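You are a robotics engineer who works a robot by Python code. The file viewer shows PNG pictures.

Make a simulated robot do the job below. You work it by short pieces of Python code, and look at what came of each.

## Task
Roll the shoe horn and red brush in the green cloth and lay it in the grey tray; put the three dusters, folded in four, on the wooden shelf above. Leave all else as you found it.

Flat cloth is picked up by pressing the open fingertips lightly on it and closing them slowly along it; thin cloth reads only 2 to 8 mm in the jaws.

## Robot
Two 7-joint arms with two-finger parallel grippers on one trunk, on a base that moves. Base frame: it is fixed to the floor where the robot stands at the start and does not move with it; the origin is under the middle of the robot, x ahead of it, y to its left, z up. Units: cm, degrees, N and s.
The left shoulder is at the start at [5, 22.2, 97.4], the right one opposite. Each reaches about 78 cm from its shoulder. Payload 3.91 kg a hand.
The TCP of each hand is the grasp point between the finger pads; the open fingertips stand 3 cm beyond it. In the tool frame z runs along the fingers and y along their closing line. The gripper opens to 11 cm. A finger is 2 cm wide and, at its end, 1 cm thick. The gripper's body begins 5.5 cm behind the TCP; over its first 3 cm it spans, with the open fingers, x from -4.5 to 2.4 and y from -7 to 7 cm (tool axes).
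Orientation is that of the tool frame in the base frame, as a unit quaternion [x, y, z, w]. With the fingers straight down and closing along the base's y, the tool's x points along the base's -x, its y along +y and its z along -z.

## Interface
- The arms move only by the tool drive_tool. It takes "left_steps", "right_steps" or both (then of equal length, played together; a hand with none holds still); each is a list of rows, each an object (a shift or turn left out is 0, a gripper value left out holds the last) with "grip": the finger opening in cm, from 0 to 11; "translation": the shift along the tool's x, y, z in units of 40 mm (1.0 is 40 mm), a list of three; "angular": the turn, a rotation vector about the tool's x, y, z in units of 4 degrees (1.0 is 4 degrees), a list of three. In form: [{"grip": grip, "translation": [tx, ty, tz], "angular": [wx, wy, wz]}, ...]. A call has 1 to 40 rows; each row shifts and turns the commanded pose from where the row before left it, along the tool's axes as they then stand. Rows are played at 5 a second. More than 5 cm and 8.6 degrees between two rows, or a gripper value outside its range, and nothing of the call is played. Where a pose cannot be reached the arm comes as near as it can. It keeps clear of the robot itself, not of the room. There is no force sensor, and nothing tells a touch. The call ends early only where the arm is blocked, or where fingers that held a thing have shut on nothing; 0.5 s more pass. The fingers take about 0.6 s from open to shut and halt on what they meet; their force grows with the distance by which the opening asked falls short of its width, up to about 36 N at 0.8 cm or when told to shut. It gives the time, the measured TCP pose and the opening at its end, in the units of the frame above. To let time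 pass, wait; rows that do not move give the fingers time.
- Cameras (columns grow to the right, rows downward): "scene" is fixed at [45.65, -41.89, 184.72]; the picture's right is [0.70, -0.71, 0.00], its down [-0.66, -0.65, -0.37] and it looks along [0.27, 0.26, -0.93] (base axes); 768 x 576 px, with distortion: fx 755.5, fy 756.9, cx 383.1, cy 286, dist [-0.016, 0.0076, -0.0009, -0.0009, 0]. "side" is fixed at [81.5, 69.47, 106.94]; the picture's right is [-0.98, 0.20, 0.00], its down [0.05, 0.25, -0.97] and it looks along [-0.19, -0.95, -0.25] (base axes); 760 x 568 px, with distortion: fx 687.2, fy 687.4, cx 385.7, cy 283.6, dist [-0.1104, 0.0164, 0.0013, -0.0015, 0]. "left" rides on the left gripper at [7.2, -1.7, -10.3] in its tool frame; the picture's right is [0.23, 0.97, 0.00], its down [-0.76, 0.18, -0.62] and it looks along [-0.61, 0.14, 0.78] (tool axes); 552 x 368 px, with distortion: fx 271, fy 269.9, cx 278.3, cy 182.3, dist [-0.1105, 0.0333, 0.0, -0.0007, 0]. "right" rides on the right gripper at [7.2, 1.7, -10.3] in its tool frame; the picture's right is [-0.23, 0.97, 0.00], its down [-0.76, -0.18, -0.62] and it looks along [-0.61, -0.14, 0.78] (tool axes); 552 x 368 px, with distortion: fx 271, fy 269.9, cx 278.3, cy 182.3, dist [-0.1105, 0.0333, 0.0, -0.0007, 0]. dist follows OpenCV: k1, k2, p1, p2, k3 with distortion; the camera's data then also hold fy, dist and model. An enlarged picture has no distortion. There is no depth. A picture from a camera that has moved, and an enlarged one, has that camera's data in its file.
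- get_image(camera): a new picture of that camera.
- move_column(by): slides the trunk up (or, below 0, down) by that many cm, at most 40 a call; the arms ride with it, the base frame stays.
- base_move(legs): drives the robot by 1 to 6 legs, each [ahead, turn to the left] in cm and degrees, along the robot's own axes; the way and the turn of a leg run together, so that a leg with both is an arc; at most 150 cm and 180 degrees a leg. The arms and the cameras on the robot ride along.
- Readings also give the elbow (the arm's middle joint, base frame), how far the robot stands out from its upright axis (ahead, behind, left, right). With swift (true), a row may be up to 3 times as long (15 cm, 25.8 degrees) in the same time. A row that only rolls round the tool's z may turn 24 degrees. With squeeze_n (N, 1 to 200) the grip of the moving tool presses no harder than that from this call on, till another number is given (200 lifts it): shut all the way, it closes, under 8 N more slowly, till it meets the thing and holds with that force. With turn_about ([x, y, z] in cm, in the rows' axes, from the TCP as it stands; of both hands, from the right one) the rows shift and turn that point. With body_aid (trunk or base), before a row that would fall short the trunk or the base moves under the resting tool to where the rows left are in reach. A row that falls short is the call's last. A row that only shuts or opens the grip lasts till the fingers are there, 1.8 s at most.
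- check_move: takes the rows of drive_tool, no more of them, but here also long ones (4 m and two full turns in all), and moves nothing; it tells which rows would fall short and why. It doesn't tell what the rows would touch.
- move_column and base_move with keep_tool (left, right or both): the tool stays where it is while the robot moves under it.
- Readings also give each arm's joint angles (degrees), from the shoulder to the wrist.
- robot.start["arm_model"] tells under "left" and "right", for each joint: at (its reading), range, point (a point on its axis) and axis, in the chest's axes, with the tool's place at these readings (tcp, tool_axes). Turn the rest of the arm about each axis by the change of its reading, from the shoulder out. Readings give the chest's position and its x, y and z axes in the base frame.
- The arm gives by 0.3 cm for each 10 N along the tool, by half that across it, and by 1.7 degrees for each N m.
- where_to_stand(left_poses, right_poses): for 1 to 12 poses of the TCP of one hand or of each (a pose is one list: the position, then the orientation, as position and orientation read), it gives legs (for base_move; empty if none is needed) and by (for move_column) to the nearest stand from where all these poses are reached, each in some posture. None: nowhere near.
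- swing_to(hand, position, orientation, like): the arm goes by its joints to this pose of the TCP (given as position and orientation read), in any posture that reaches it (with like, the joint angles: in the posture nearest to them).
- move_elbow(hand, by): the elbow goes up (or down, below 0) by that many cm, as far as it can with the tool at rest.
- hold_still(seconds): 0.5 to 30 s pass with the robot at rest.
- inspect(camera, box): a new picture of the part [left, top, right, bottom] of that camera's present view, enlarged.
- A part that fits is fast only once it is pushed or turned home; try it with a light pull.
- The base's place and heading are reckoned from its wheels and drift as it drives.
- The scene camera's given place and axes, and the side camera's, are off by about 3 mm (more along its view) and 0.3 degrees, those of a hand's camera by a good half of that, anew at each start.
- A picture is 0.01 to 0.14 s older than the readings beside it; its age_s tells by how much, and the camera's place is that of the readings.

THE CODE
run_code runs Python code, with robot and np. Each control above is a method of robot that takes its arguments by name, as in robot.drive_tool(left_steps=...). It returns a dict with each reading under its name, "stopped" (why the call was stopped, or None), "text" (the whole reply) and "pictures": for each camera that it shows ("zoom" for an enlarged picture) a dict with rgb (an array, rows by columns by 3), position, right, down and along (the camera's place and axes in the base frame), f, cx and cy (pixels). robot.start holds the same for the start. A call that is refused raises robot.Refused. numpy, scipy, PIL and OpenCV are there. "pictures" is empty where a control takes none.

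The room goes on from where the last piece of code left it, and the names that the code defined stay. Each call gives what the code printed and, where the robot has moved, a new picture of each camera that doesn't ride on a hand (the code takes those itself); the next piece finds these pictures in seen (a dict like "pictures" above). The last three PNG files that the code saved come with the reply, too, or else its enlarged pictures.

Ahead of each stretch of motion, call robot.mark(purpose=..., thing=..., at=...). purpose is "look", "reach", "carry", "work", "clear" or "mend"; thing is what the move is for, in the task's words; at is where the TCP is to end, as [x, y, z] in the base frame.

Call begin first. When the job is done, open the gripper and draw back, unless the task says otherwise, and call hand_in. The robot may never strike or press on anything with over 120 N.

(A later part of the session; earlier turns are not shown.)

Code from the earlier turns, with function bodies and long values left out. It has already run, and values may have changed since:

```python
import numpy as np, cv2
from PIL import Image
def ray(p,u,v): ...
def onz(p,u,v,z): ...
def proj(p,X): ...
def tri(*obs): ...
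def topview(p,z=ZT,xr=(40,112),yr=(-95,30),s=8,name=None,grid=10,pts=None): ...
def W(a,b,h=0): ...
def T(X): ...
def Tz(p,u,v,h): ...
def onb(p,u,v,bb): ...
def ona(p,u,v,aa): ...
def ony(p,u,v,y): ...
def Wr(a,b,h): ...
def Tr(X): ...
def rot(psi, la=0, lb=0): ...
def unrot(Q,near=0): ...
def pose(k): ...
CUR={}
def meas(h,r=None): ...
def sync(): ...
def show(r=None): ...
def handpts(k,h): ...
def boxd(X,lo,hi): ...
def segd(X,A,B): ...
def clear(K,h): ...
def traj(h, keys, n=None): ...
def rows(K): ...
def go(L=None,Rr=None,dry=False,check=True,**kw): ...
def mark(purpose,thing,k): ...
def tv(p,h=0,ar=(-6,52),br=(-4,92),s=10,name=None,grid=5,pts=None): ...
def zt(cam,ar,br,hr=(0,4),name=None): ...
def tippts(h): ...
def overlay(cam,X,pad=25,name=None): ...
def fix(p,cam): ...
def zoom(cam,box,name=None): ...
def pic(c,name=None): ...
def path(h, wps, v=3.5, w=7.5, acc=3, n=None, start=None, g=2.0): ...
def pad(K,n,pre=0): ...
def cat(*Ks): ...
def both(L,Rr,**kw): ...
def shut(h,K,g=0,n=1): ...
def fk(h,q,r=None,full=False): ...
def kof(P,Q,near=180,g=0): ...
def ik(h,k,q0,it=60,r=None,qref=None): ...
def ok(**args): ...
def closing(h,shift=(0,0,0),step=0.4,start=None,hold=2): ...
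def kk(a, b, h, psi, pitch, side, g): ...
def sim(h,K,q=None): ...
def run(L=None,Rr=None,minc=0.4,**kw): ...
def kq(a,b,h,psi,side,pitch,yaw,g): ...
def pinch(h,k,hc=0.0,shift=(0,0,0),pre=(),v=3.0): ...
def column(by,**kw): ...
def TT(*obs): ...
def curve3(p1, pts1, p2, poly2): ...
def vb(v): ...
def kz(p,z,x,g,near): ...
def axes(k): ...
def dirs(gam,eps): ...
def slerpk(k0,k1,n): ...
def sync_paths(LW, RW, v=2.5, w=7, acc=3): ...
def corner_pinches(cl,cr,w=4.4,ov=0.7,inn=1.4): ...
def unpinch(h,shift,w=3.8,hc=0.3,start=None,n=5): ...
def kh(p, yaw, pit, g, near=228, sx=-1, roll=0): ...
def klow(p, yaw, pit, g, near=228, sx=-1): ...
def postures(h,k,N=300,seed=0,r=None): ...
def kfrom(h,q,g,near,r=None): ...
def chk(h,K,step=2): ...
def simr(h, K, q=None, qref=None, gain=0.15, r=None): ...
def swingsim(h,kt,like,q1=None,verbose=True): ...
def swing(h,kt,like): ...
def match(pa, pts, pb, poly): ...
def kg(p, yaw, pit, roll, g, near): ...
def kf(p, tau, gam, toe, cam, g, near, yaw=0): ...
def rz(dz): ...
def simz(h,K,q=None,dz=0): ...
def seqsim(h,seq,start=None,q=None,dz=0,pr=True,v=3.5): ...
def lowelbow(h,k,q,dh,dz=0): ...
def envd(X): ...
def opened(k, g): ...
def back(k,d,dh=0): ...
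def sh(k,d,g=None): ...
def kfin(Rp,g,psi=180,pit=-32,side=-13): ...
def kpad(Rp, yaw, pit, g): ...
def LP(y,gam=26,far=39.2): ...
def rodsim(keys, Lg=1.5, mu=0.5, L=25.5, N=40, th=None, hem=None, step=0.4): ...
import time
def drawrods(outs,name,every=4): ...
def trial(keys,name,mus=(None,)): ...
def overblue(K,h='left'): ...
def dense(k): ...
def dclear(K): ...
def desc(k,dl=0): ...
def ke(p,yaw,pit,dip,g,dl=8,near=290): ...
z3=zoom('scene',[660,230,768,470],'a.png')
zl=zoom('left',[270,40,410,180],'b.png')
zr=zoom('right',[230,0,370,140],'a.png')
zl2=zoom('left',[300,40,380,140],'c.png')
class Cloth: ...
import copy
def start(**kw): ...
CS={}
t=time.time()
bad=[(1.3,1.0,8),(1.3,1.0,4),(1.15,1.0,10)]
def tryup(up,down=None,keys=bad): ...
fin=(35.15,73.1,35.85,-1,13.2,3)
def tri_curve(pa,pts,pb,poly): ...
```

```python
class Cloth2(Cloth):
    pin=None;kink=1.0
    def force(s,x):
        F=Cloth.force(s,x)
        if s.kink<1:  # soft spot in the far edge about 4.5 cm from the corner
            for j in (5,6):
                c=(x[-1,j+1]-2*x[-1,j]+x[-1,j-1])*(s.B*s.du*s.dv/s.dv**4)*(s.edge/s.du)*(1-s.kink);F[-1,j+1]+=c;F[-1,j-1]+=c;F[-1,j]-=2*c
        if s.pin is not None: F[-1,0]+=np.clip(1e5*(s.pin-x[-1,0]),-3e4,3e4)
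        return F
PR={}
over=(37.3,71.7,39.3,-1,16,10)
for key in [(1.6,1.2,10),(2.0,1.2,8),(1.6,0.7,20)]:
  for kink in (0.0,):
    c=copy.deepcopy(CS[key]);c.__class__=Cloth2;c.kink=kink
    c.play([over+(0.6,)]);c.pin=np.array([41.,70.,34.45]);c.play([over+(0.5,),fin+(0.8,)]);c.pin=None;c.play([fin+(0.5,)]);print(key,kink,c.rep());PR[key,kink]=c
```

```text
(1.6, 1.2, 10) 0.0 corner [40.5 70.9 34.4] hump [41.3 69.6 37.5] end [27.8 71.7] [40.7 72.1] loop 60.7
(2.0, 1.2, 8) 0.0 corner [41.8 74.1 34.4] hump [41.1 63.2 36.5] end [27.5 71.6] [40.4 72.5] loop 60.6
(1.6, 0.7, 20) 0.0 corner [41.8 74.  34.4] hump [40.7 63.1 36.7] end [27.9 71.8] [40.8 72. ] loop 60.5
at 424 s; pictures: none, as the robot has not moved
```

```python
t=time.time()
base=PR[(1.6,1.2,10),0.0];VAR={}
for nm,(Lg,muc,edge) in dict(A=(1.6,1.2,10),B=(1.45,1.2,14),C=(1.75,1.8,10)).items():
    c=copy.deepcopy(base);c.B=Lg**3*981;c.mu=np.where(c.top,muc,0.5);c.edge=edge;c.play([fin+(0.4,)]);print(nm,c.rep());VAR[nm]=c
def tr(up,down):
    for nm,c0 in VAR.items():
        c=copy.deepcopy(c0);c.play(up+[up[-1][:6]+(0.25,)]);a_=c.rep();c.play(down+[down[-1][:6]+(0.2,)]);print('  ',nm,'UP',a_[:46],a_[-9:],'| DN',c.rep()[:46],c.rep()[-9:])
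for up,mid in [((37,72,39.5,0,5,8),(36.5,72.6,38,0,10,6)),((37,71.5,41.5,0,-2,12),(37,72.5,38.6,0,10,6)),((37.3,71.2,43,8,-12,22),(37.2,72.5,39.3,5,6,10)),((37.5,73,41,8,0,15),(37.3,73.6,38.6,6,10,6))]:
    print(up,mid);tr([up+(1.0,)],[mid+(0.7,),fin+(0.8,)])
print(time.time()-t)
```

```text
A corner [40.5 70.9 34.4] hump [41.3 69.6 37.5] end [27.8 71.7] [40.7 72.1] loop 60.7
B corner [40.5 70.9 34.4] hump [40.  69.2 37.7] end [27.8 71.7] [40.7 72.1] loop 60.6
C corner [40.5 70.9 34.4] hump [41.4 69.6 37.8] end [27.8 71.7] [40.7 72.1] loop 60.7
(37, 72, 39.5, 0, 5, 8) (36.5, 72.6, 38, 0, 10, 6)
   A UP corner [39.8 71.8 34.4] hump [41.3 61.8 36.1]  loop 60.6 | DN corner [39.8 71.8 34.4] hump [41.8 69.8 36.8]  loop 60.7
   B UP corner [39.9 72.3 34.4] hump [41.2 61.9 36.1]  loop 60.6 | DN corner [39.9 72.4 34.4] hump [41.2 63.  36.3]  loop 60.7
   C UP corner [40.3 71.1 34.4] hump [41.4 62.4 36.3]  loop 60.5 | DN corner [40.3 71.1 34.4] hump [41.5 69.7 37.6]  loop 60.8
(37, 71.5, 41.5, 0, -2, 12) (37, 72.5, 38.6, 0, 10, 6)
   A UP corner [39.6 73.8 35.6] hump [41.5 62.6 36. ]  loop 61.0 | DN corner [41.4 74.6 34.4] hump [41.5 62.6 35.9]  loop 61.0
   B UP corner [39.1 73.5 35.3] hump [41.4 62.5 36. ]  loop 61.0 | DN corner [41.5 74.5 34.4] hump [41.4 62.5 35.9]  loop 60.9
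   C UP corner [40.6 74.1 36.3] hump [41.4 72.6 36.3]  loop 61.1 | DN corner [41.6 74.5 34.4] hump [41.5 62.7 36.4]  loop 61.1
(37.3, 71.2, 43, 8, -12, 22) (37.2, 72.5, 39.3, 5, 6, 10)
   A UP corner [39.6 74.2 37.4] hump [39.6 74.2 37.4]  loop 61.4 | DN corner [41.4 74.8 34.4] hump [41.8 63.  36.1]  loop 61.2
   B UP corner [38.9 74.3 37.1] hump [38.9 74.3 37.1]  loop 61.4 | DN corner [40.3 74.1 34.4] hump [42.5 67.1 36.6]  loop 61.2
   C UP corner [40.5 74.4 37.9] hump [40.5 74.4 37.9]  loop 61.4 | DN corner [41.5 74.7 34.4] hump [41.8 63.  36.3]  loop 61.3
(37.5, 73, 41, 8, 0, 15) (37.3, 73.6, 38.6, 6, 10, 6)
   A UP corner [40.2 75.  35.1] hump [41.5 62.8 35.9]  loop 61.5 | DN corner [41.2 75.2 34.4] hump [41.4 62.6 36. ]  loop 61.4
   B UP corner [39.8 74.9 34.9] hump [41.4 62.7 36. ]  loop 61.5 | DN corner [41.2 75.2 34.4] hump [41.5 63.4 36. ]  loop 61.4
   C UP corner [41.1 75.3 35.6] hump [41.7 63.6 36.1]  loop 61.6 | DN corner [41.3 75.1 34.4] hump [41.6 63.3 36.1]  loop 61.4
22.27542495727539
at 424 s; pictures: none, as the robot has not moved
```

```python
UP=[ke((35.5,72.9,38.6),0,9,6,0),ke((37.0,71.9,42.0),3,-2.5,12,0)]
K=path('right',[tuple(k) for k in UP],v=1.3,w=4.5,acc=2)
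print(dclear(K)); print(np.round(sim('right',K)[::2]).astype(int))
mark('mend','pink duster',K[-1])
r=run(None,K,minc=0.2); show(); print(r['right_gripper_width'])
zs=zoom('side',[150,0,280,100],'a.png'); zl=zoom('left',[270,40,410,180],'b.png'); pr=pic('right','c.png')
```

```text
[(1.06, 0.81), (1.34, 0.82), (2.16, 0.89), (3.21, 1.02), (4.22, 1.5), (5.19, 1.72), (5.89, 2.08), (6.17, 2.32), (6.24, 2.38)]
[[  71   65  -53   98 -126   39  -61    0  -11   88   31   14   77   41]
 [  72   65  -52   98 -127   40  -62    0  -10   88   31   14   76   42]
 [  73   64  -52   98 -132   39  -61    0  -10   87   31   14   76   42]
 [  72   61  -51   98 -143   37  -58    0   -9   87   31   15   75   42]
 [  71   59  -50   97 -150   36  -56    0   -8   86   30   15   74   42]]
right rows 8 max step [1. 4.] {'shelf': (0.8, 2), 'strut': (3.6, 0)}
left tip [ 15.07  49.05  37.98 250.29 -54.82 -35.46   3.89] j [106.0, 17.0, -77.3, 118.6, 49.5, -77.0, -1.4] elb [ 3.78 10.24 42.7 ]
right tip [ 37.06  71.92  42.29 286.93 -90.79   7.58   0.31] j [70.4, 58.9, -48.8, 97.0, -150.4, 35.9, -56.2] elb [-8.   86.16 30.  ]
clock 426.4 stopped None chest [-29.05  39.18  34.32]
0.31
at 426 s; pictures: scene, side, a.png, b.png, c.png
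```

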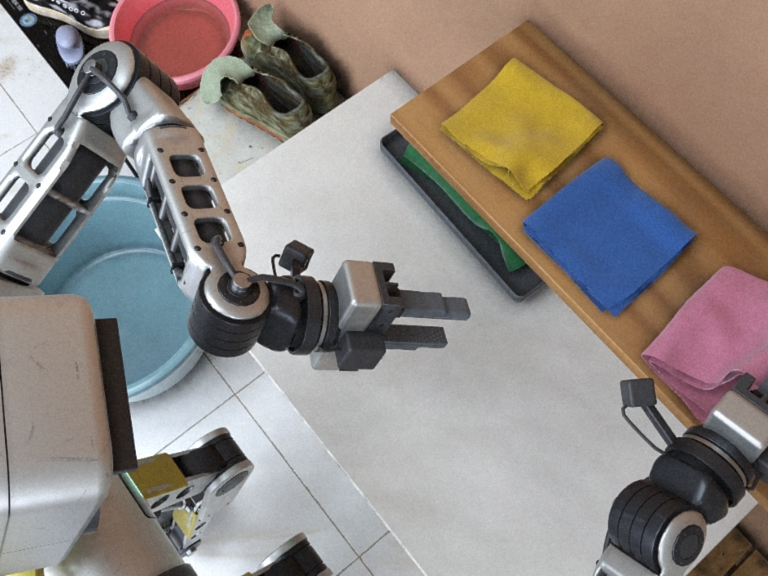

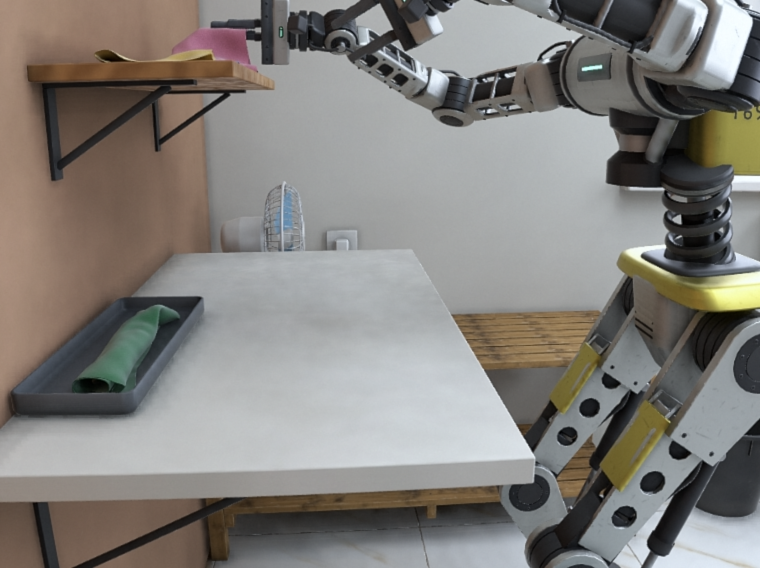

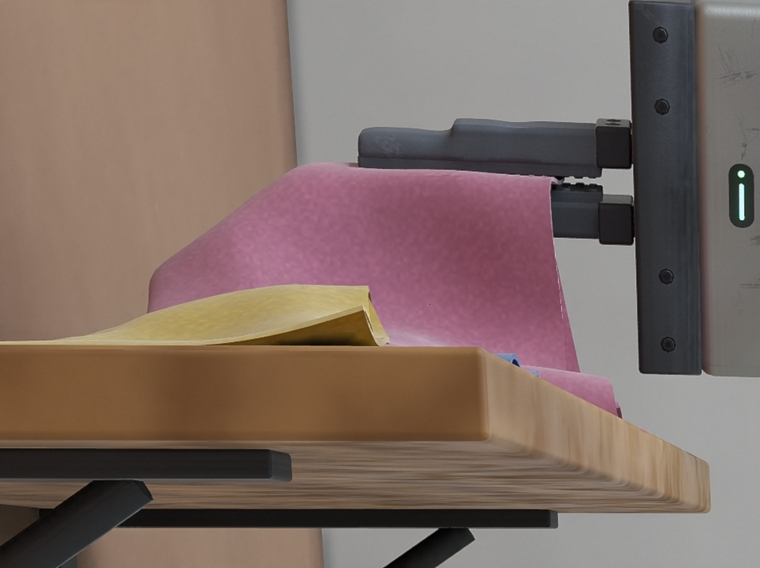

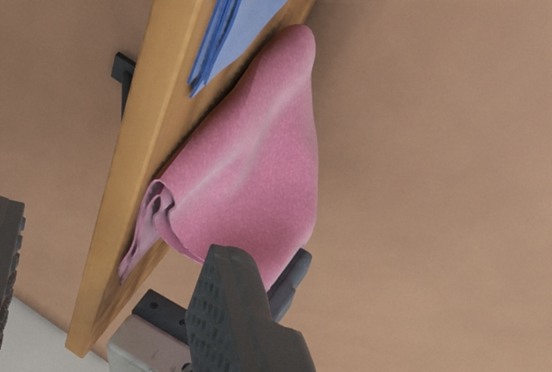

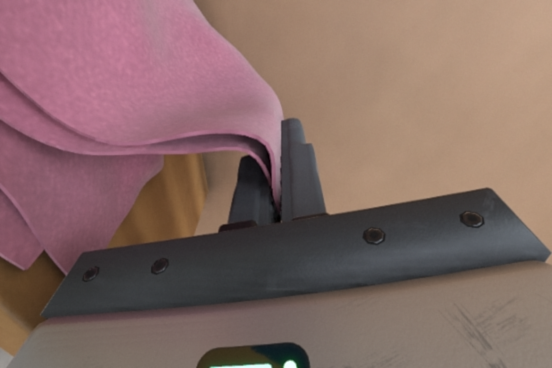

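```python
print('cam',Tr(pr['position']))
for P_ in [(41,71,34.5),(41,73,35.5),(40,74,36),(42,74,37),(39,74,35.5),(42,74.8,34.2),(43,70,38.5)]: print(P_,np.round(proj(pr,[W(*P_)])[0]),np.round(proj(zl,[W(*P_)])[0]),np.round(proj(zs,[W(*P_)])[0]))
for x in tri_curve(zs,[(300,165),(250,198),(200,236),(155,272),(149,290),(149,310)],pr,[(282,115),(270,88),(250,62),(225,40),(205,15),(193,0)]): print('R',x)
for x in tri_curve(zs,[(300,165),(250,198),(200,236),(155,272),(149,290),(149,310)],zl,[(300,250),(316,215),(318,170),(316,130),(311,85),(315,45),(305,25)]): print('L',x)
zr=zoom('right',[100,0,320,200],'a.png')
```

```text
cam [23.02 65.76 42.2 ]
(41, 71, 34.5) [161. 102.] [227. 145.] [239. 423.]
(41, 73, 35.5) [181. 129.] [230. 172.] [250. 394.]
(40, 74, 36) [187. 148.] [224. 194.] [286. 379.]
(42, 74, 37) [207. 135.] [250. 184.] [221. 346.]
(39, 74, 35.5) [176. 155.] [211. 199.] [319. 396.]
(42, 74.8, 34.2) [173. 146.] [214. 170.] [232. 438.]
(43, 70, 38.5) [222.  78.] [297. 150.] [158. 287.]
R ([38.4, 70.1, 42.1], 0.0)
R ([39.8, 68.7, 41.0], 0.0)
R ([41.2, 67.8, 39.8], 0.01)
R ([42.4, 66.9, 38.7], 0.0)
R ([42.5, 66.2, 38.1], 0.01)
R ([42.3, 65.2, 37.5], 0.0)
L ([38.4, 69.9, 42.1], 0.0)
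L ([39.7, 68.2, 40.9], 0.0)
L ([41.1, 67.5, 39.8], 0.01)
L ([42.4, 66.9, 38.7], 0.0)
L ([42.4, 66.1, 38.1], 0.0)
L ([42.2, 64.9, 37.4], 0.01)
at 426 s; pictures: a.png
```

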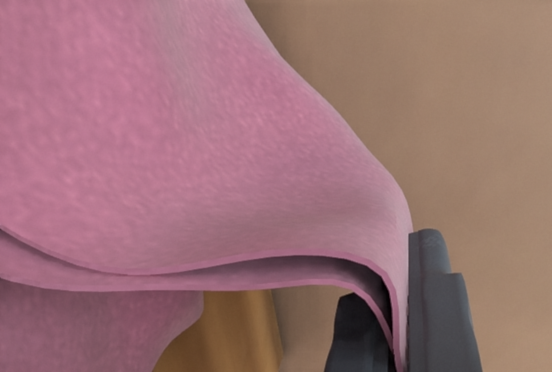

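```python
print('lower far corner',[np.round(Tz(zr,*uv,34.2),1).tolist() for uv in [(203,292),(200,315),(175,340),(152,371)]])
class Cloth3(Cloth2):
    pull=0
    def force(s,x):
        F=Cloth2.force(s,x);d=x[8,7]-x[-1,0];d=d/np.linalg.norm(d)*s.pull;F[-1,0]+=d;F[8,7]-=d
        return F
upq=(37.0,71.9,42.0,3,-2.5,12)
t=time.time();V2={}
for nm,(Lg,muc,edge,kink,pull) in dict(A=(1.6,1.2,10,0,0),B=(1.45,1.2,14,0,0),D=(1.6,1.2,10,0,2500),E=(1.6,1.2,14,0.3,5000),F=(1.8,1.2,10,0,5000),G=(1.8,1.2,10,0,8000)).items():
    c=copy.deepcopy(base);c.__class__=Cloth3;c.B=Lg**3*981;c.mu=np.where(c.top,muc,0.5);c.edge=edge;c.kink=kink;c.pull=pull
    c.play([(35.5,72.9,38.6,0,9,6,0.6),upq+(0.7,),upq+(0.3,)]);print(nm,c.rep(),c.x[-1,1:12:2].round(1).tolist());V2[nm]=c
print(time.time()-t)
```

```text
lower far corner [[39.9, 74.5, 34.2], [39.1, 75.1, 34.2], [36.8, 74.7, 34.2], [35.0, 74.7, 34.2]]
A corner [39.3 74.4 36.1] hump [42.  70.9 36.2] end [27.8 71.7] [40.7 72.1] loop 61.4 [[39.9, 73.7, 36.1], [40.9, 72.3, 36.2], [42.0, 70.9, 36.2], [42.6, 69.3, 35.9], [42.6, 67.6, 35.5], [42.3, 65.8, 35.6]]
B corner [38.9 74.1 35.8] hump [41.8 70.9 36. ] end [27.8 71.7] [40.7 72.1] loop 61.3 [[39.5, 73.5, 35.9], [40.6, 72.2, 36.0], [41.8, 70.9, 36.0], [42.5, 69.3, 35.8], [42.6, 67.6, 35.6], [42.2, 65.8, 35.6]]
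D corner [38.3 73.3 35.7] hump [41.9 70.9 36.1] end [27.8 71.7] [40.7 72.1] loop 61.4 [[39.1, 72.9, 35.8], [40.5, 71.9, 36.0], [41.9, 70.9, 36.1], [42.6, 69.3, 35.9], [42.7, 67.6, 35.5], [42.3, 65.9, 35.5]]
E corner [37.7 72.5 35.8] hump [41.5 63.4 36.1] end [27.8 71.7] [40.7 72.1] loop 61.4 [[38.6, 72.3, 35.8], [40.2, 71.7, 35.9], [41.7, 70.8, 36.0], [42.5, 69.3, 35.9], [42.7, 67.6, 35.6], [42.3, 65.9, 35.6]]
F corner [38.4 72.8 35.9] hump [42.2 70.9 36.5] end [27.8 71.7] [40.7 72.1] loop 61.5 [[39.2, 72.5, 36.0], [40.8, 71.8, 36.2], [42.2, 70.9, 36.5], [42.9, 69.3, 36.2], [42.9, 67.6, 35.8], [42.4, 65.9, 35.8]]
G corner [37.7 71.1 36.4] hump [37.7 71.1 36.4] end [27.8 71.7] [40.7 72.1] loop 61.5 [[38.5, 71.2, 36.2], [40.2, 71.1, 36.1], [42.0, 70.8, 36.3], [42.8, 69.4, 36.1], [42.9, 67.7, 35.7], [42.5, 66.0, 35.7]]
7.250513315200806
at 426 s; pictures: none, as the robot has not moved
```

```python
t=time.time()
D1=[(37,72.6,38.6,2,10,6,0.8),fin+(0.8,)]
D2=[(39.6,74.8,41.5,20,4,10,0.9),(39.6,75.2,39.6,22,11,6,0.5),(37.4,74.3,37.8,12,19,4,0.7),(35.9,73.5,36.7,3,16,3,0.5),fin+(0.4,)]
D3=[(39.2,73.6,41.3,10,4,10,0.7),(39.4,74.2,39.5,12,11,6,0.5),(37.4,73.8,37.8,7,19,4,0.7),(35.9,73.3,36.7,1,16,3,0.5),fin+(0.4,)]
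for D in (D1,D2,D3):
    print(D[0])
    for nm in 'ABDEG':
        c=copy.deepcopy(V2[nm]);c.play(D);c.pull=0;c.play([fin+(0.3,)]);print('  ',nm,c.rep(),'loop near/far',c.x[0,c.x[0,:,1].argmin(),:2].round(1),c.x[-1,c.x[-1,:,1].argmin(),:2].round(1))
print(time.time()-t)
```

```text
(37, 72.6, 38.6, 2, 10, 6, 0.8)
   A corner [41.2 75.1 34.4] hump [41.5 63.3 36.1] end [27.8 71.7] [40.7 72.1] loop 61.4 loop near/far [28.2 62.6] [41.1 61.4]
   B corner [39.4 73.8 34.4] hump [41.4 63.2 36.1] end [27.8 71.7] [40.7 72.1] loop 61.3 loop near/far [28.2 62.5] [41.1 61.3]
   D corner [38.7 73.1 34.4] hump [41.5 63.4 36.2] end [27.8 71.7] [40.7 72.1] loop 61.4 loop near/far [28.2 62.6] [41.1 61.4]
   E corner [38.3 72.8 34.4] hump [41.4 63.4 36.3] end [27.8 71.7] [40.7 72.1] loop 61.4 loop near/far [28.2 62.7] [41.1 61.5]
   G corner [38.4 71.7 34.4] hump [42.4 70.3 36.5] end [27.8 71.7] [40.7 72.1] loop 61.5 loop near/far [28.2 63. ] [41.1 61.5]
(39.6, 74.8, 41.5, 20, 4, 10, 0.9)
   A corner [40.8 75.9 34.4] hump [43.1 69.  36.3] end [27.8 71.7] [40.7 72.1] loop 62.3 loop near/far [28.1 64.9] [41.1 62.3]
   B corner [40.6 75.9 34.4] hump [43.1 68.2 36.1] end [27.8 71.7] [40.7 72.1] loop 62.3 loop near/far [28.1 64.8] [41.  62.3]
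   D corner [40.8 75.8 34.4] hump [43.1 69.1 36.4] end [27.8 71.7] [40.7 72.1] loop 62.3 loop near/far [28.1 64.9] [41.1 62.3]
   E corner [40.7 76.  34.4] hump [42.8 70.  37. ] end [27.8 71.7] [40.7 72.1] loop 62.4 loop near/far [28.1 64.9] [41.1 62.4]
   G corner [39.9 74.2 34.4] hump [42.3 71.8 38. ] end [27.8 71.7] [40.7 72.1] loop 62.6 loop near/far [28.1 65. ] [41.2 62.6]
(39.2, 73.6, 41.3, 10, 4, 10, 0.7)
   A corner [41.1 75.3 34.4] hump [42.  63.8 36. ] end [27.8 71.7] [40.7 72.1] loop 61.7 loop near/far [28.1 64. ] [41.2 61.7]
   B corner [41.3 75.  34.4] hump [41.9 63.4 36.1] end [27.8 71.7] [40.7 72.1] loop 61.5 loop near/far [28.1 63.9] [41.1 61.5]
   D corner [41.1 75.3 34.4] hump [42.  63.8 36. ] end [27.8 71.7] [40.7 72.1] loop 61.7 loop near/far [28.1 64. ] [41.2 61.7]
   E corner [41.1 75.3 34.4] hump [42.  63.8 36.2] end [27.8 71.7] [40.7 72.1] loop 61.7 loop near/far [28.1 64. ] [41.1 61.7]
   G corner [39.9 73.4 34.4] hump [42.4 70.9 37.7] end [27.8 71.7] [40.7 72.1] loop 62.0 loop near/far [28.1 64.2] [41.1 62. ]
30.295446634292603
at 426 s; pictures: none, as the robot has not moved
```

```python
t=time.time()
D4=[(38.8,72.4,41,10,3,10,0.6),(39.2,73.0,39.2,12,8,6,0.5),(37.3,73.0,37.7,7,18,4,0.7),(35.9,73.1,36.7,1,16,3,0.5),fin+(0.4,)]
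D5=[(39.2,72.0,41,10,3,10,0.6),(39.4,72,39.3,12,8,8,0.5),(37.5,71.8,37.8,6,18,5,0.7),(35.9,72.5,36.7,1,16,3,0.5),fin+(0.4,)]
D6=[(38.8,72.6,40.8,18,0,12,0.8),(39.0,73.2,39.3,20,4,10,0.5),(37.3,73.0,37.8,12,18,5,0.7),(35.9,73.0,36.7,4,16,3,0.5),fin+(0.4,)]
for D in (D4,D5,D6):
    print(D[0])
    for nm in 'ABDEG':
        c=copy.deepcopy(V2[nm]);c.play(D);c.pull=0;c.play([fin+(0.3,)]);print('  ',nm,c.rep()[:46],'loop near/far',c.x[0,c.x[0,:,1].argmin(),:2].round(1),c.x[-1,c.x[-1,:,1].argmin(),:2].round(1))
print(time.time()-t)
z3=zoom('scene',[630,250,768,440],'a.png')
```

```text
(38.8, 72.4, 41, 10, 3, 10, 0.6)
   A corner [41.4 74.9 34.4] hump [41.8 63.1 36. ]  loop near/far [28.1 63.2] [41.1 61.3]
   B corner [41.4 74.8 34.4] hump [41.7 63.1 36.1]  loop near/far [28.1 63.1] [41.1 61.3]
   D corner [41.3 74.9 34.4] hump [41.8 63.1 36. ]  loop near/far [28.1 63.2] [41.1 61.3]
   E corner [40.4 73.5 34.4] hump [42.5 68.1 37. ]  loop near/far [28.1 63.3] [41.1 61.4]
   G corner [39.9 72.7 34.4] hump [42.3 70.2 37.6]  loop near/far [28.2 63.5] [41.2 61.6]
(39.2, 72.0, 41, 10, 3, 10, 0.6)
   A corner [41.5 74.5 34.4] hump [41.7 62.9 36.2]  loop near/far [28.1 63.3] [41.1 61.2]
   B corner [41.5 74.5 34.4] hump [41.7 62.9 36.2]  loop near/far [28.1 63.2] [41.1 61.2]
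   D corner [41.4 74.6 34.4] hump [41.8 63.  36.1]  loop near/far [28.2 63.4] [41.1 61.2]
   E corner [40.8 73.  34.4] hump [42.1 69.8 37.6]  loop near/far [28.2 63.4] [41.1 61.3]
   G corner [40.5 72.3 34.4] hump [42.2 70.1 38. ]  loop near/far [28.2 63.6] [41.2 61.6]
(38.8, 72.6, 40.8, 18, 0, 12, 0.8)
   A corner [41.3 74.9 34.4] hump [41.8 63.2 36. ]  loop near/far [28.2 63.3] [41.1 61.3]
   B corner [41.3 74.9 34.4] hump [41.8 63.2 36. ]  loop near/far [28.2 63.3] [41.1 61.3]
   D corner [41.5 74.5 34.4] hump [42.5 65.6 36.3]  loop near/far [28.2 63.3] [41.1 61.3]
   E corner [39.7 73.3 34.4] hump [42.6 68.3 36.9]  loop near/far [28.2 63.4] [41.1 61.4]
   G corner [39.4 72.5 34.4] hump [42.3 70.3 37.5]  loop near/far [28.2 63.6] [41.2 61.6]
32.75444030761719
at 426 s; pictures: a.png
```

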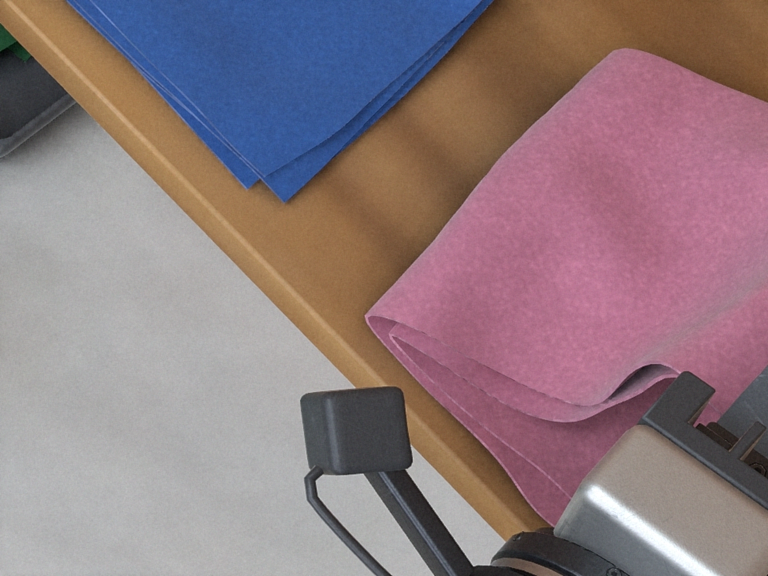

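```python
DD=[ke((39.0,72.8,41.2),9,4,10,0),ke((39.3,73.5,39.4),11,11,6,0),ke((37.3,73.4,37.8),6,19,4,0),ke((35.7,73.2,36.7),1,16,3,0),ke((35.15,73.1,35.85),-1,13.2,3,0)]
K=path('right',[tuple(k) for k in DD],v=1.1,w=4,acc=2)
print(dclear(K)); S=sim('right',K); print(np.round(S[::2]).astype(int))
print([round(float(X[(X[:,0]>27.9)&(np.arange(len(X))>=nf),2].min()),1) if ((X[:,0]>27.9)&(np.arange(len(X))>=nf)).any() else None for X,nf in map(dense,K)])
assert S[:,4].min()>-160
mark('mend','pink duster',K[-1])
r=run(None,K,minc=0.2); show(); print(r['right_gripper_width'])
z3=zoom('scene',[630,250,768,440],'a.png'); zl=zoom('left',[270,40,410,180],'b.png'); pr=pic('right','c.png')
```

```text
[(6.24, 2.38), (6.29, 2.42), (6.38, 2.53), (6.43, 2.59), (6.31, 2.6), (6.08, 2.57), (5.38, 2.3), (4.6, 1.99), (4.0, 1.94), (3.45, 1.99), (2.93, 1.65), (2.42, 1.05), (1.85, 0.82), (1.27, 0.8), (1.06, 0.81)]
[[  70   59  -49   97 -150   36  -56    0   -8   86   30   15   74   42]
 [  71   57  -49   96 -151   39  -56    0   -7   86   30   16   73   42]
 [  74   54  -50   93 -150   44  -56    0   -6   85   30   17   72   43]
 [  75   53  -50   91 -147   49  -55    0   -5   84   31   18   72   44]
 [  77   53  -51   89 -140   54  -57    0   -5   84   31   18   73   44]
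 [  76   56  -50   91 -130   55  -62    0   -7   85   31   16   74   45]
 [  71   62  -48   96 -126   46  -63    0   -9   87   31   15   76   43]
 [  68   64  -48   98 -127   41  -63    0  -10   88   30   14   77   41]]
[36.2, 36.2, 36.3, 36.4, 36.4, 36.4, 36.1, 35.8, 35.7, 35.8, 36.9, 38.2, 39.7, 40.4, 40.6]
right rows 14 max step [1.  4.2] {'shelf': (0.7, 12), 'strut': (3.6, 14)}
left tip [ 15.07  49.05  37.97 250.29 -54.82 -35.46   3.89] j [105.9, 17.0, -77.4, 118.7, 49.3, -77.0, -1.3] elb [ 3.78 10.24 42.8 ]
right tip [ 35.21  73.17  36.08 280.64 -75.71  12.64   0.31] j [68.3, 64.1, -48.6, 97.3, -126.1, 40.2, -63.7] elb [-10.36  87.54  30.3 ]
clock 429.7 stopped None chest [-29.05  39.19  34.41]
0.31
at 430 s; pictures: scene, side, a.png, b.png, c.png
```

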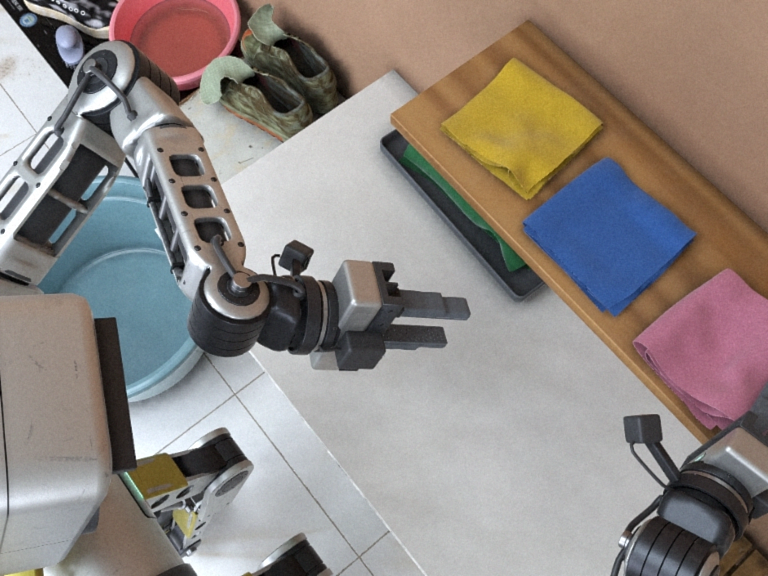

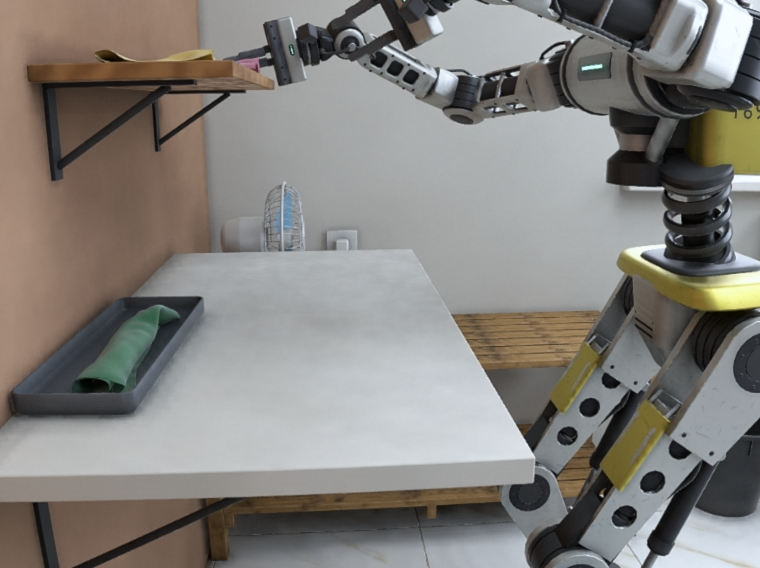

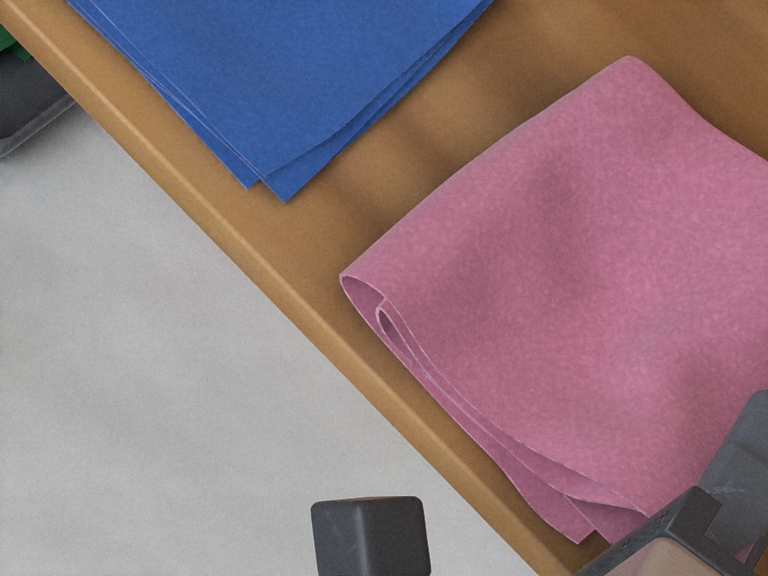

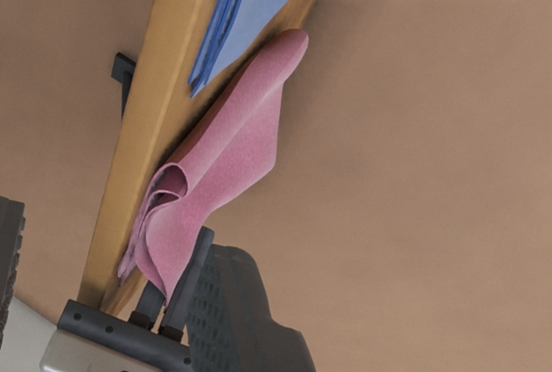

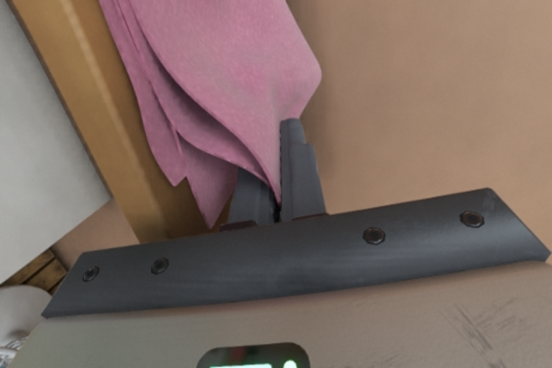

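```python
print('hump',TT((pr,322,75),(zl,276,165)))
zr=zoom('right',[230,0,370,140],'a.png'); zl2=zoom('left',[290,40,370,150],'b.png')
for x in tri_curve(pr,[(286,0),(296,22),(308,45),(319,65),(322,78),(316,90),(305,105),(298,118)],zl,[(307,45),(295,68),(283,85),(280,110),(277,140),(276,165),(262,180),(240,195),(212,212),(203,228)]): print(x)
```

```text
hump (array([42.22, 71.3 , 37.91]), [0.03, 0.03])
([44.4, 65.8, 35.6], 0.0)
([41.6, 67.5, 36.7], 0.0)
([38.1, 68.9, 37.9], 0.0)
([41.5, 70.5, 37.9], 0.0)
([42.5, 71.6, 37.9], 0.01)
([45.7, 73.0, 36.8], 0.0)
([39.4, 72.7, 37.0], 0.01)
([38.8, 73.4, 36.5], 0.0)
at 430 s; pictures: a.png, b.png
```

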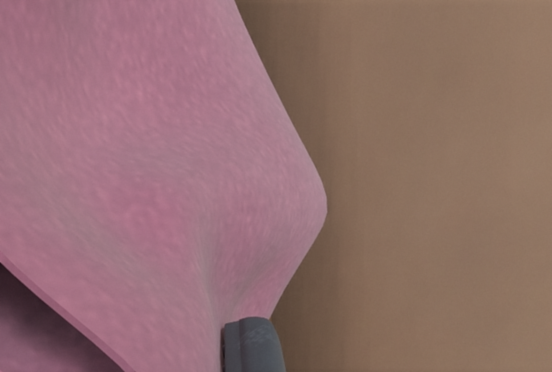

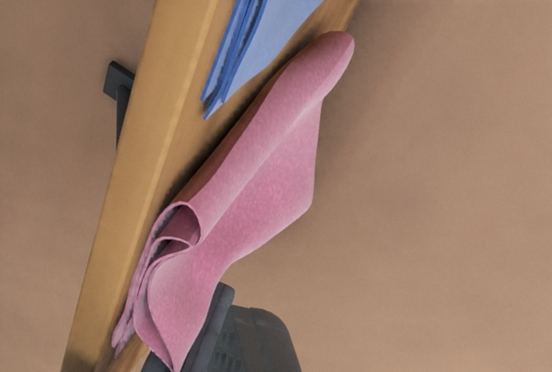

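```python
k0=sh(CUR['right'],(0,0.45,0)); o_=opened(k0,1.7)
K0=path('right',[tuple(k0)+(0.4,),tuple(o_)],acc=1,g=0.6)
K1=path('right',[tuple(sh(o_,(-0.3,2.0,0)))+(0.8,),tuple(sh(o_,(-1.6,4.3,0.1)))+(1.1,),tuple(sh(o_,(-4.0,7.0,1.2)))+(1.6,)],start=K0[-1],acc=2)
K=cat(K0,K1);print(dclear(K))
mark('clear','pink duster',K[-1])
r=run(None,K,minc=0.2); show()
z3=zoom('scene',[630,250,768,460],'a.png'); zl=zoom('left',[270,40,410,180],'b.png'); pr=pic('right','c.png')
```

```text
[(1.06, 0.81), (1.06, 0.81), (1.06, 0.81), (1.03, 0.78), (0.99, 0.81), (0.96, 0.78), (0.96, 0.78), (0.96, 0.83), (0.96, 0.95), (0.96, 1.12), (0.99, 1.52), (1.03, 2.11), (1.17, 2.8), (1.58, 3.77), (2.01, 4.64), (2.16, 4.95)]
right rows 15 max step [1.4 0. ] {'shelf': (0.8, 6), 'strut': (2.4, 9)}
left tip [ 15.07  49.05  37.98 250.29 -54.82 -35.46   3.89] j [105.9, 17.0, -77.4, 118.7, 49.3, -77.0, -1.3] elb [ 3.78 10.24 42.8 ]
right tip [ 31.35  80.51  38.05 280.22 -75.79  12.2    1.74] j [67.1, 76.4, -46.1, 96.6, -106.9, 36.1, -77.9] elb [-15.9   90.08  32.4 ]
clock 433.1 stopped None chest [-29.05  39.19  34.41]
at 433 s; pictures: scene, side, a.png, b.png, c.png
```

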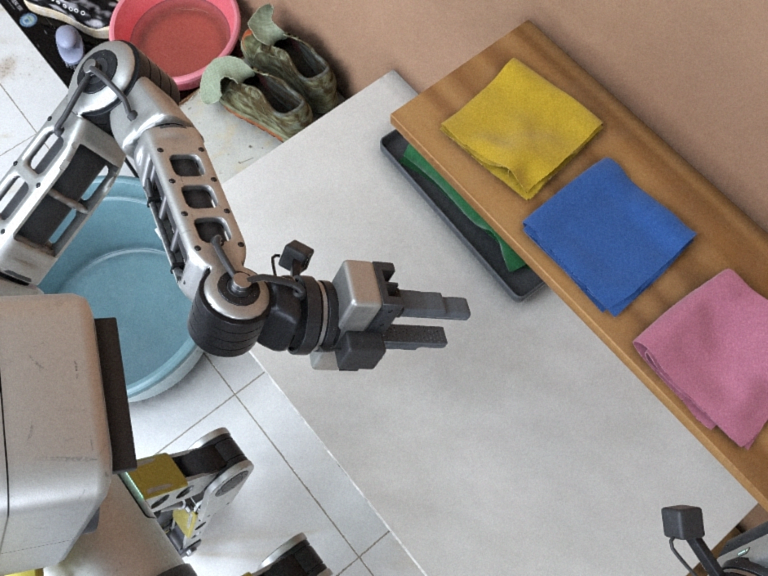

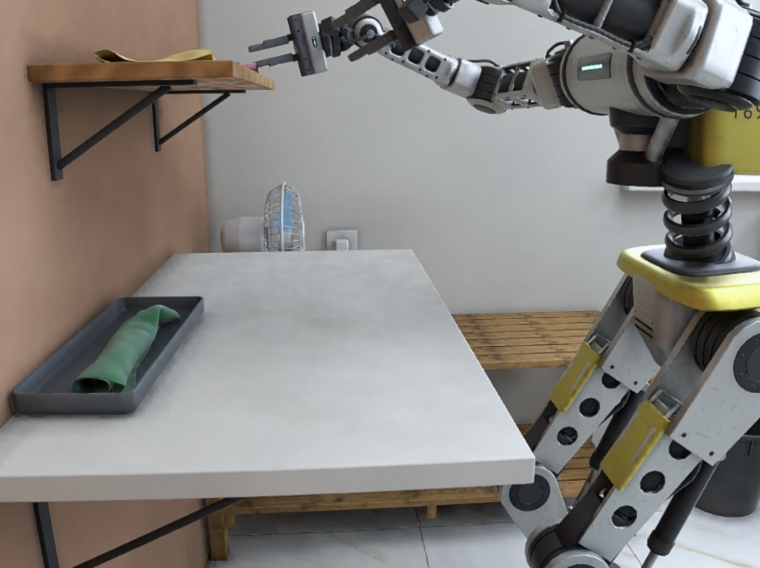

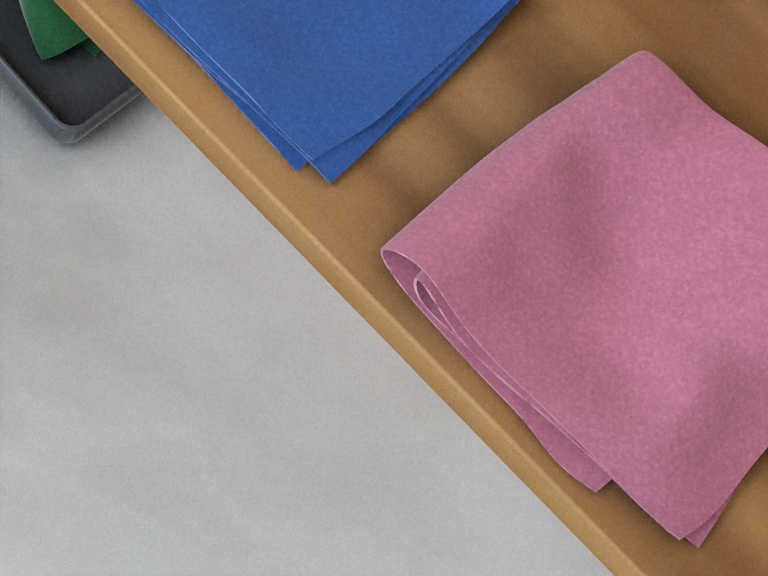

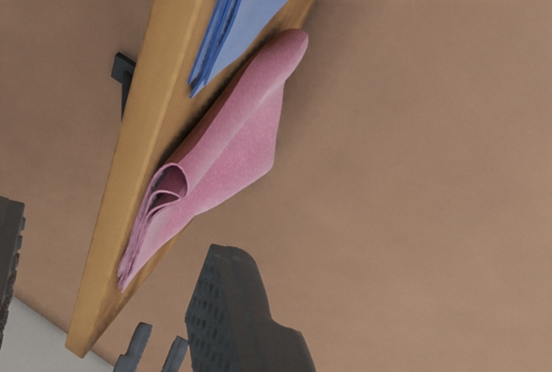

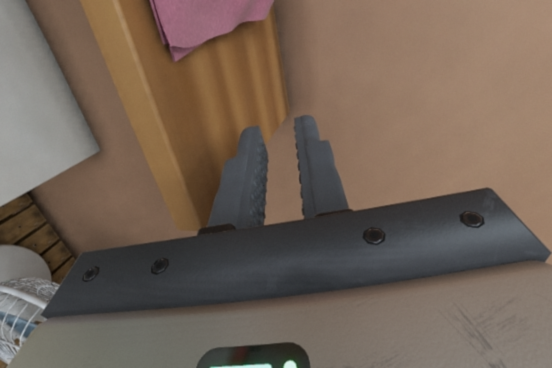

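```python
zr=zoom('right',[190,0,290,65],'a.png'); print(Tr(pr['position']))
tv(z3,34.6,(24,48),(56,80),32,'b.png',2)
```

```text
[17.6  75.45 42.67]
at 433 s; pictures: a.png, b.png
```

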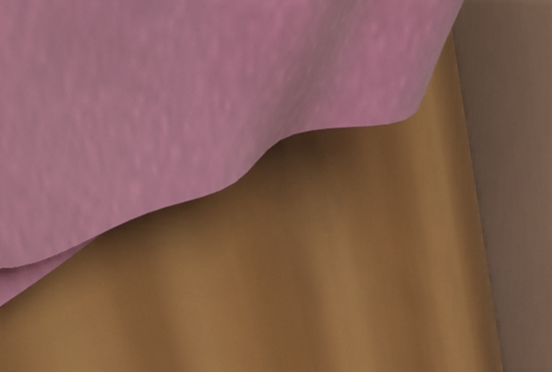

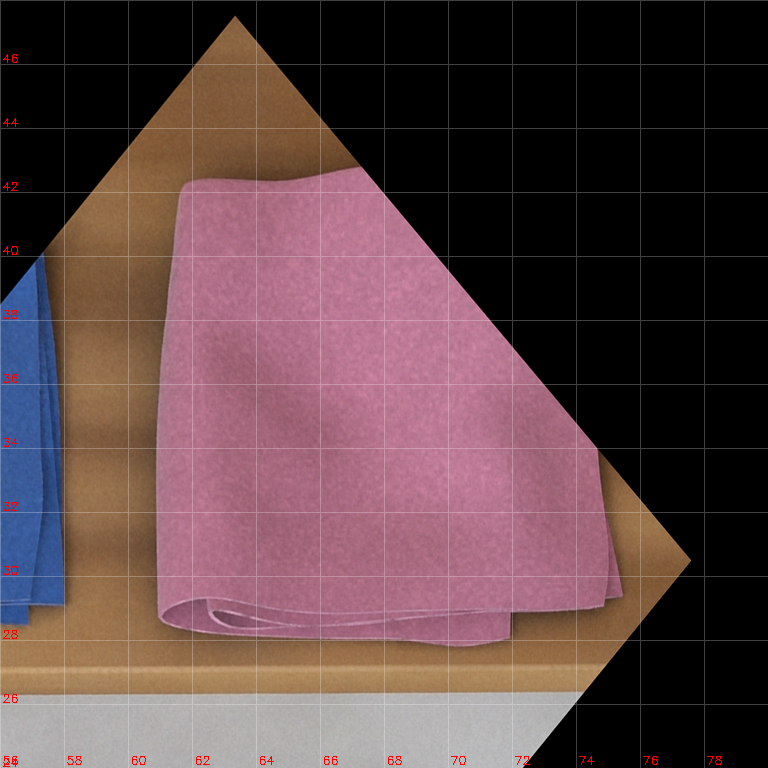

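```python
for uv in [(100,236),(225,187),(285,137),(414,115),(462,0)]:
    print(uv,[np.round(Tz(zr,*uv,h),1).tolist() for h in (34.6,35.5,36.5,37.5)])
for P_ in [(42.2,71.3,37.9),(39.9,74.5,34.2),(39.1,75.1,34.2),(36.8,74.7,34.2),(35,74.7,34.2)]: print(P_,np.round(proj(zr,[W(*P_)])[0]))
```

```text
(100, 236) [[32.4, 75.1, 34.6], [30.8, 75.1, 35.5], [28.9, 75.1, 36.5], [27.1, 75.2, 37.5]]
(225, 187) [[35.8, 74.7, 34.6], [33.8, 74.8, 35.5], [31.6, 74.9, 36.5], [29.3, 75.0, 37.5]]
(285, 137) [[38.2, 74.2, 34.6], [35.9, 74.3, 35.5], [33.3, 74.5, 36.5], [30.8, 74.7, 37.5]]
(414, 115) [[44.4, 73.9, 34.6], [41.4, 74.1, 35.5], [38.1, 74.3, 36.5], [34.8, 74.5, 37.5]]
(462, 0) [[48.8, 72.0, 34.6], [45.3, 72.4, 35.5], [41.5, 72.8, 36.5], [37.6, 73.3, 37.5]]
(42.2, 71.3, 37.9) [ 550. -148.]
(39.9, 74.5, 34.2) [308. 164.]
(39.1, 75.1, 34.2) [298. 213.]
(36.8, 74.7, 34.2) [227. 188.]
(35, 74.7, 34.2) [166. 194.]
at 433 s; pictures: none, as the robot has not moved
```

```python
def cam_of(k):
    ax=axes(k);return k[:3]-13.3*ax[2]+7.2*ax[0]+1.7*ax[1]
for (p_,yw,pt,dp) in [((34,81.5,41),-36,20,-150),((35,81,40.5),-34,20,-130),((35,81,40.5),-34,20,-170),((35,81,40.5),-34,22,-100)]:
    km=ke((32,81.5,40.5),-22,20,dp/2,1.7,dl=0,near=280+dp/2);k=ke(p_,yw,pt,dp,1.7,dl=0,near=280+dp)
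    K=path('right',[tuple(km),tuple(k)],w=7.5);S=sim('right',K)
    print(p_,yw,pt,dp,np.round(k),'cam',cam_of(k).round(1),len(K),np.round(S[-1]).astype(int),S[:,7].max().round(2),clear(K,'right')['shelf'],chk('right',K)[:80])
```

```text
(34, 81.5, 41) -36 20 -150 [ 34.  82.  41. 156. -57.  41.   2.] cam [28.6 94.2 47.5] 22 [ 85  57 -42  52 -72  71  16   0  -7  86  34  17  94  49] 0.01 (2.3, 0) every row is in reach
(35, 81, 40.5) -34 20 -130 [ 35.  81.  40. 174. -58.  39.   2.] cam [29.2 92.1 49.2] 19 [ 84  56 -43  54 -74  68  -2   0  -6  85  34  18  93  48] 0.01 (2.3, 0) every row is in reach
(35, 81, 40.5) -34 20 -170 [ 35.  81.  40. 134. -58.  39.   2.] cam [28.6 94.2 44.7] 24 [ 84  56 -43  54 -73  68  38   0  -6  85  34  18  93  48] 0.02 (2.3, 0) every row is in reach
(35, 81, 40.5) -34 22 -100 [ 35.  81.  40. 204. -56.  38.   2.] cam [28.5 88.9 51.8] 16 [ 86  55 -43  53 -76  70 -32   0  -6  85  35  18  92  49] 0.01 (2.3, 0) every row is in reach
at 433 s; pictures: scene, side
```

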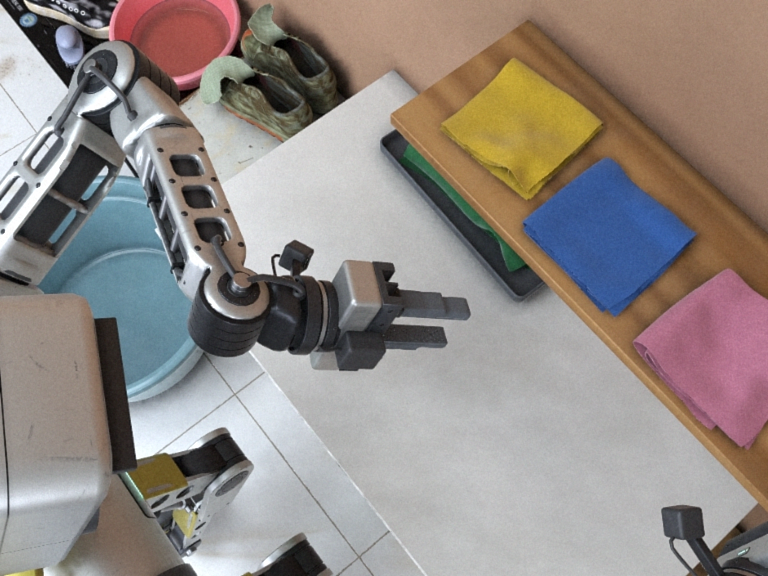

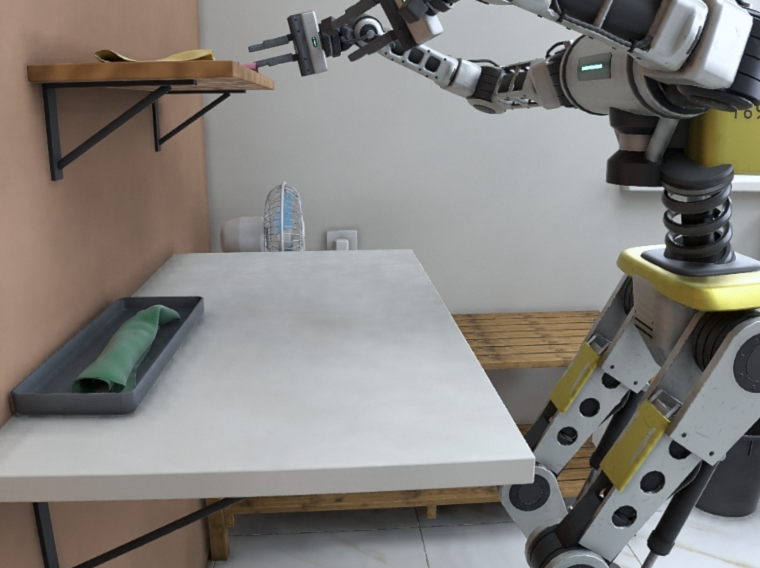

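```python
km=ke((32.5,81.5,40.5),-22,20,-85,1.7,dl=0,near=200);k=ke((35,81,40.5),-34,22,-172,1.7,dl=0,near=130)
K=path('right',[tuple(km),tuple(k)],w=8)
mark('look','pink duster',K[-1])
r=run(None,K); show()
pr=pic('right','a.png'); uv=proj(pr,[W(39.5,73,35.5)])[0]; print(uv)
zr=zoom('right',[uv[0]-75,max(0,uv[1]-75),uv[0]+75,uv[1]+85],None); Image.fromarray(np.rot90(zr['rgb'],-1)).resize((736,1104),Image.LANCZOS).save('b.png')
```

```text
right rows 23 max step [0.5 8.4] {'shelf': (2.3, 0), 'strut': (3.8, 0)}
left tip [ 15.07  49.05  37.97 250.29 -54.82 -35.46   3.89] j [105.9, 17.0, -77.4, 118.7, 49.3, -77.0, -1.3] elb [ 3.78 10.24 42.8 ]
right tip [ 35.06  80.96  40.74 132.13 -56.31  37.99   1.74] j [87.0, 55.2, -44.4, 52.2, -75.1, 69.8, 40.2] elb [-6.   85.13 34.9 ]
clock 438.0 stopped None chest [-29.04  39.18  34.43]
[301.46 124.39]
at 438 s; pictures: scene, side, a.png, b.png
```

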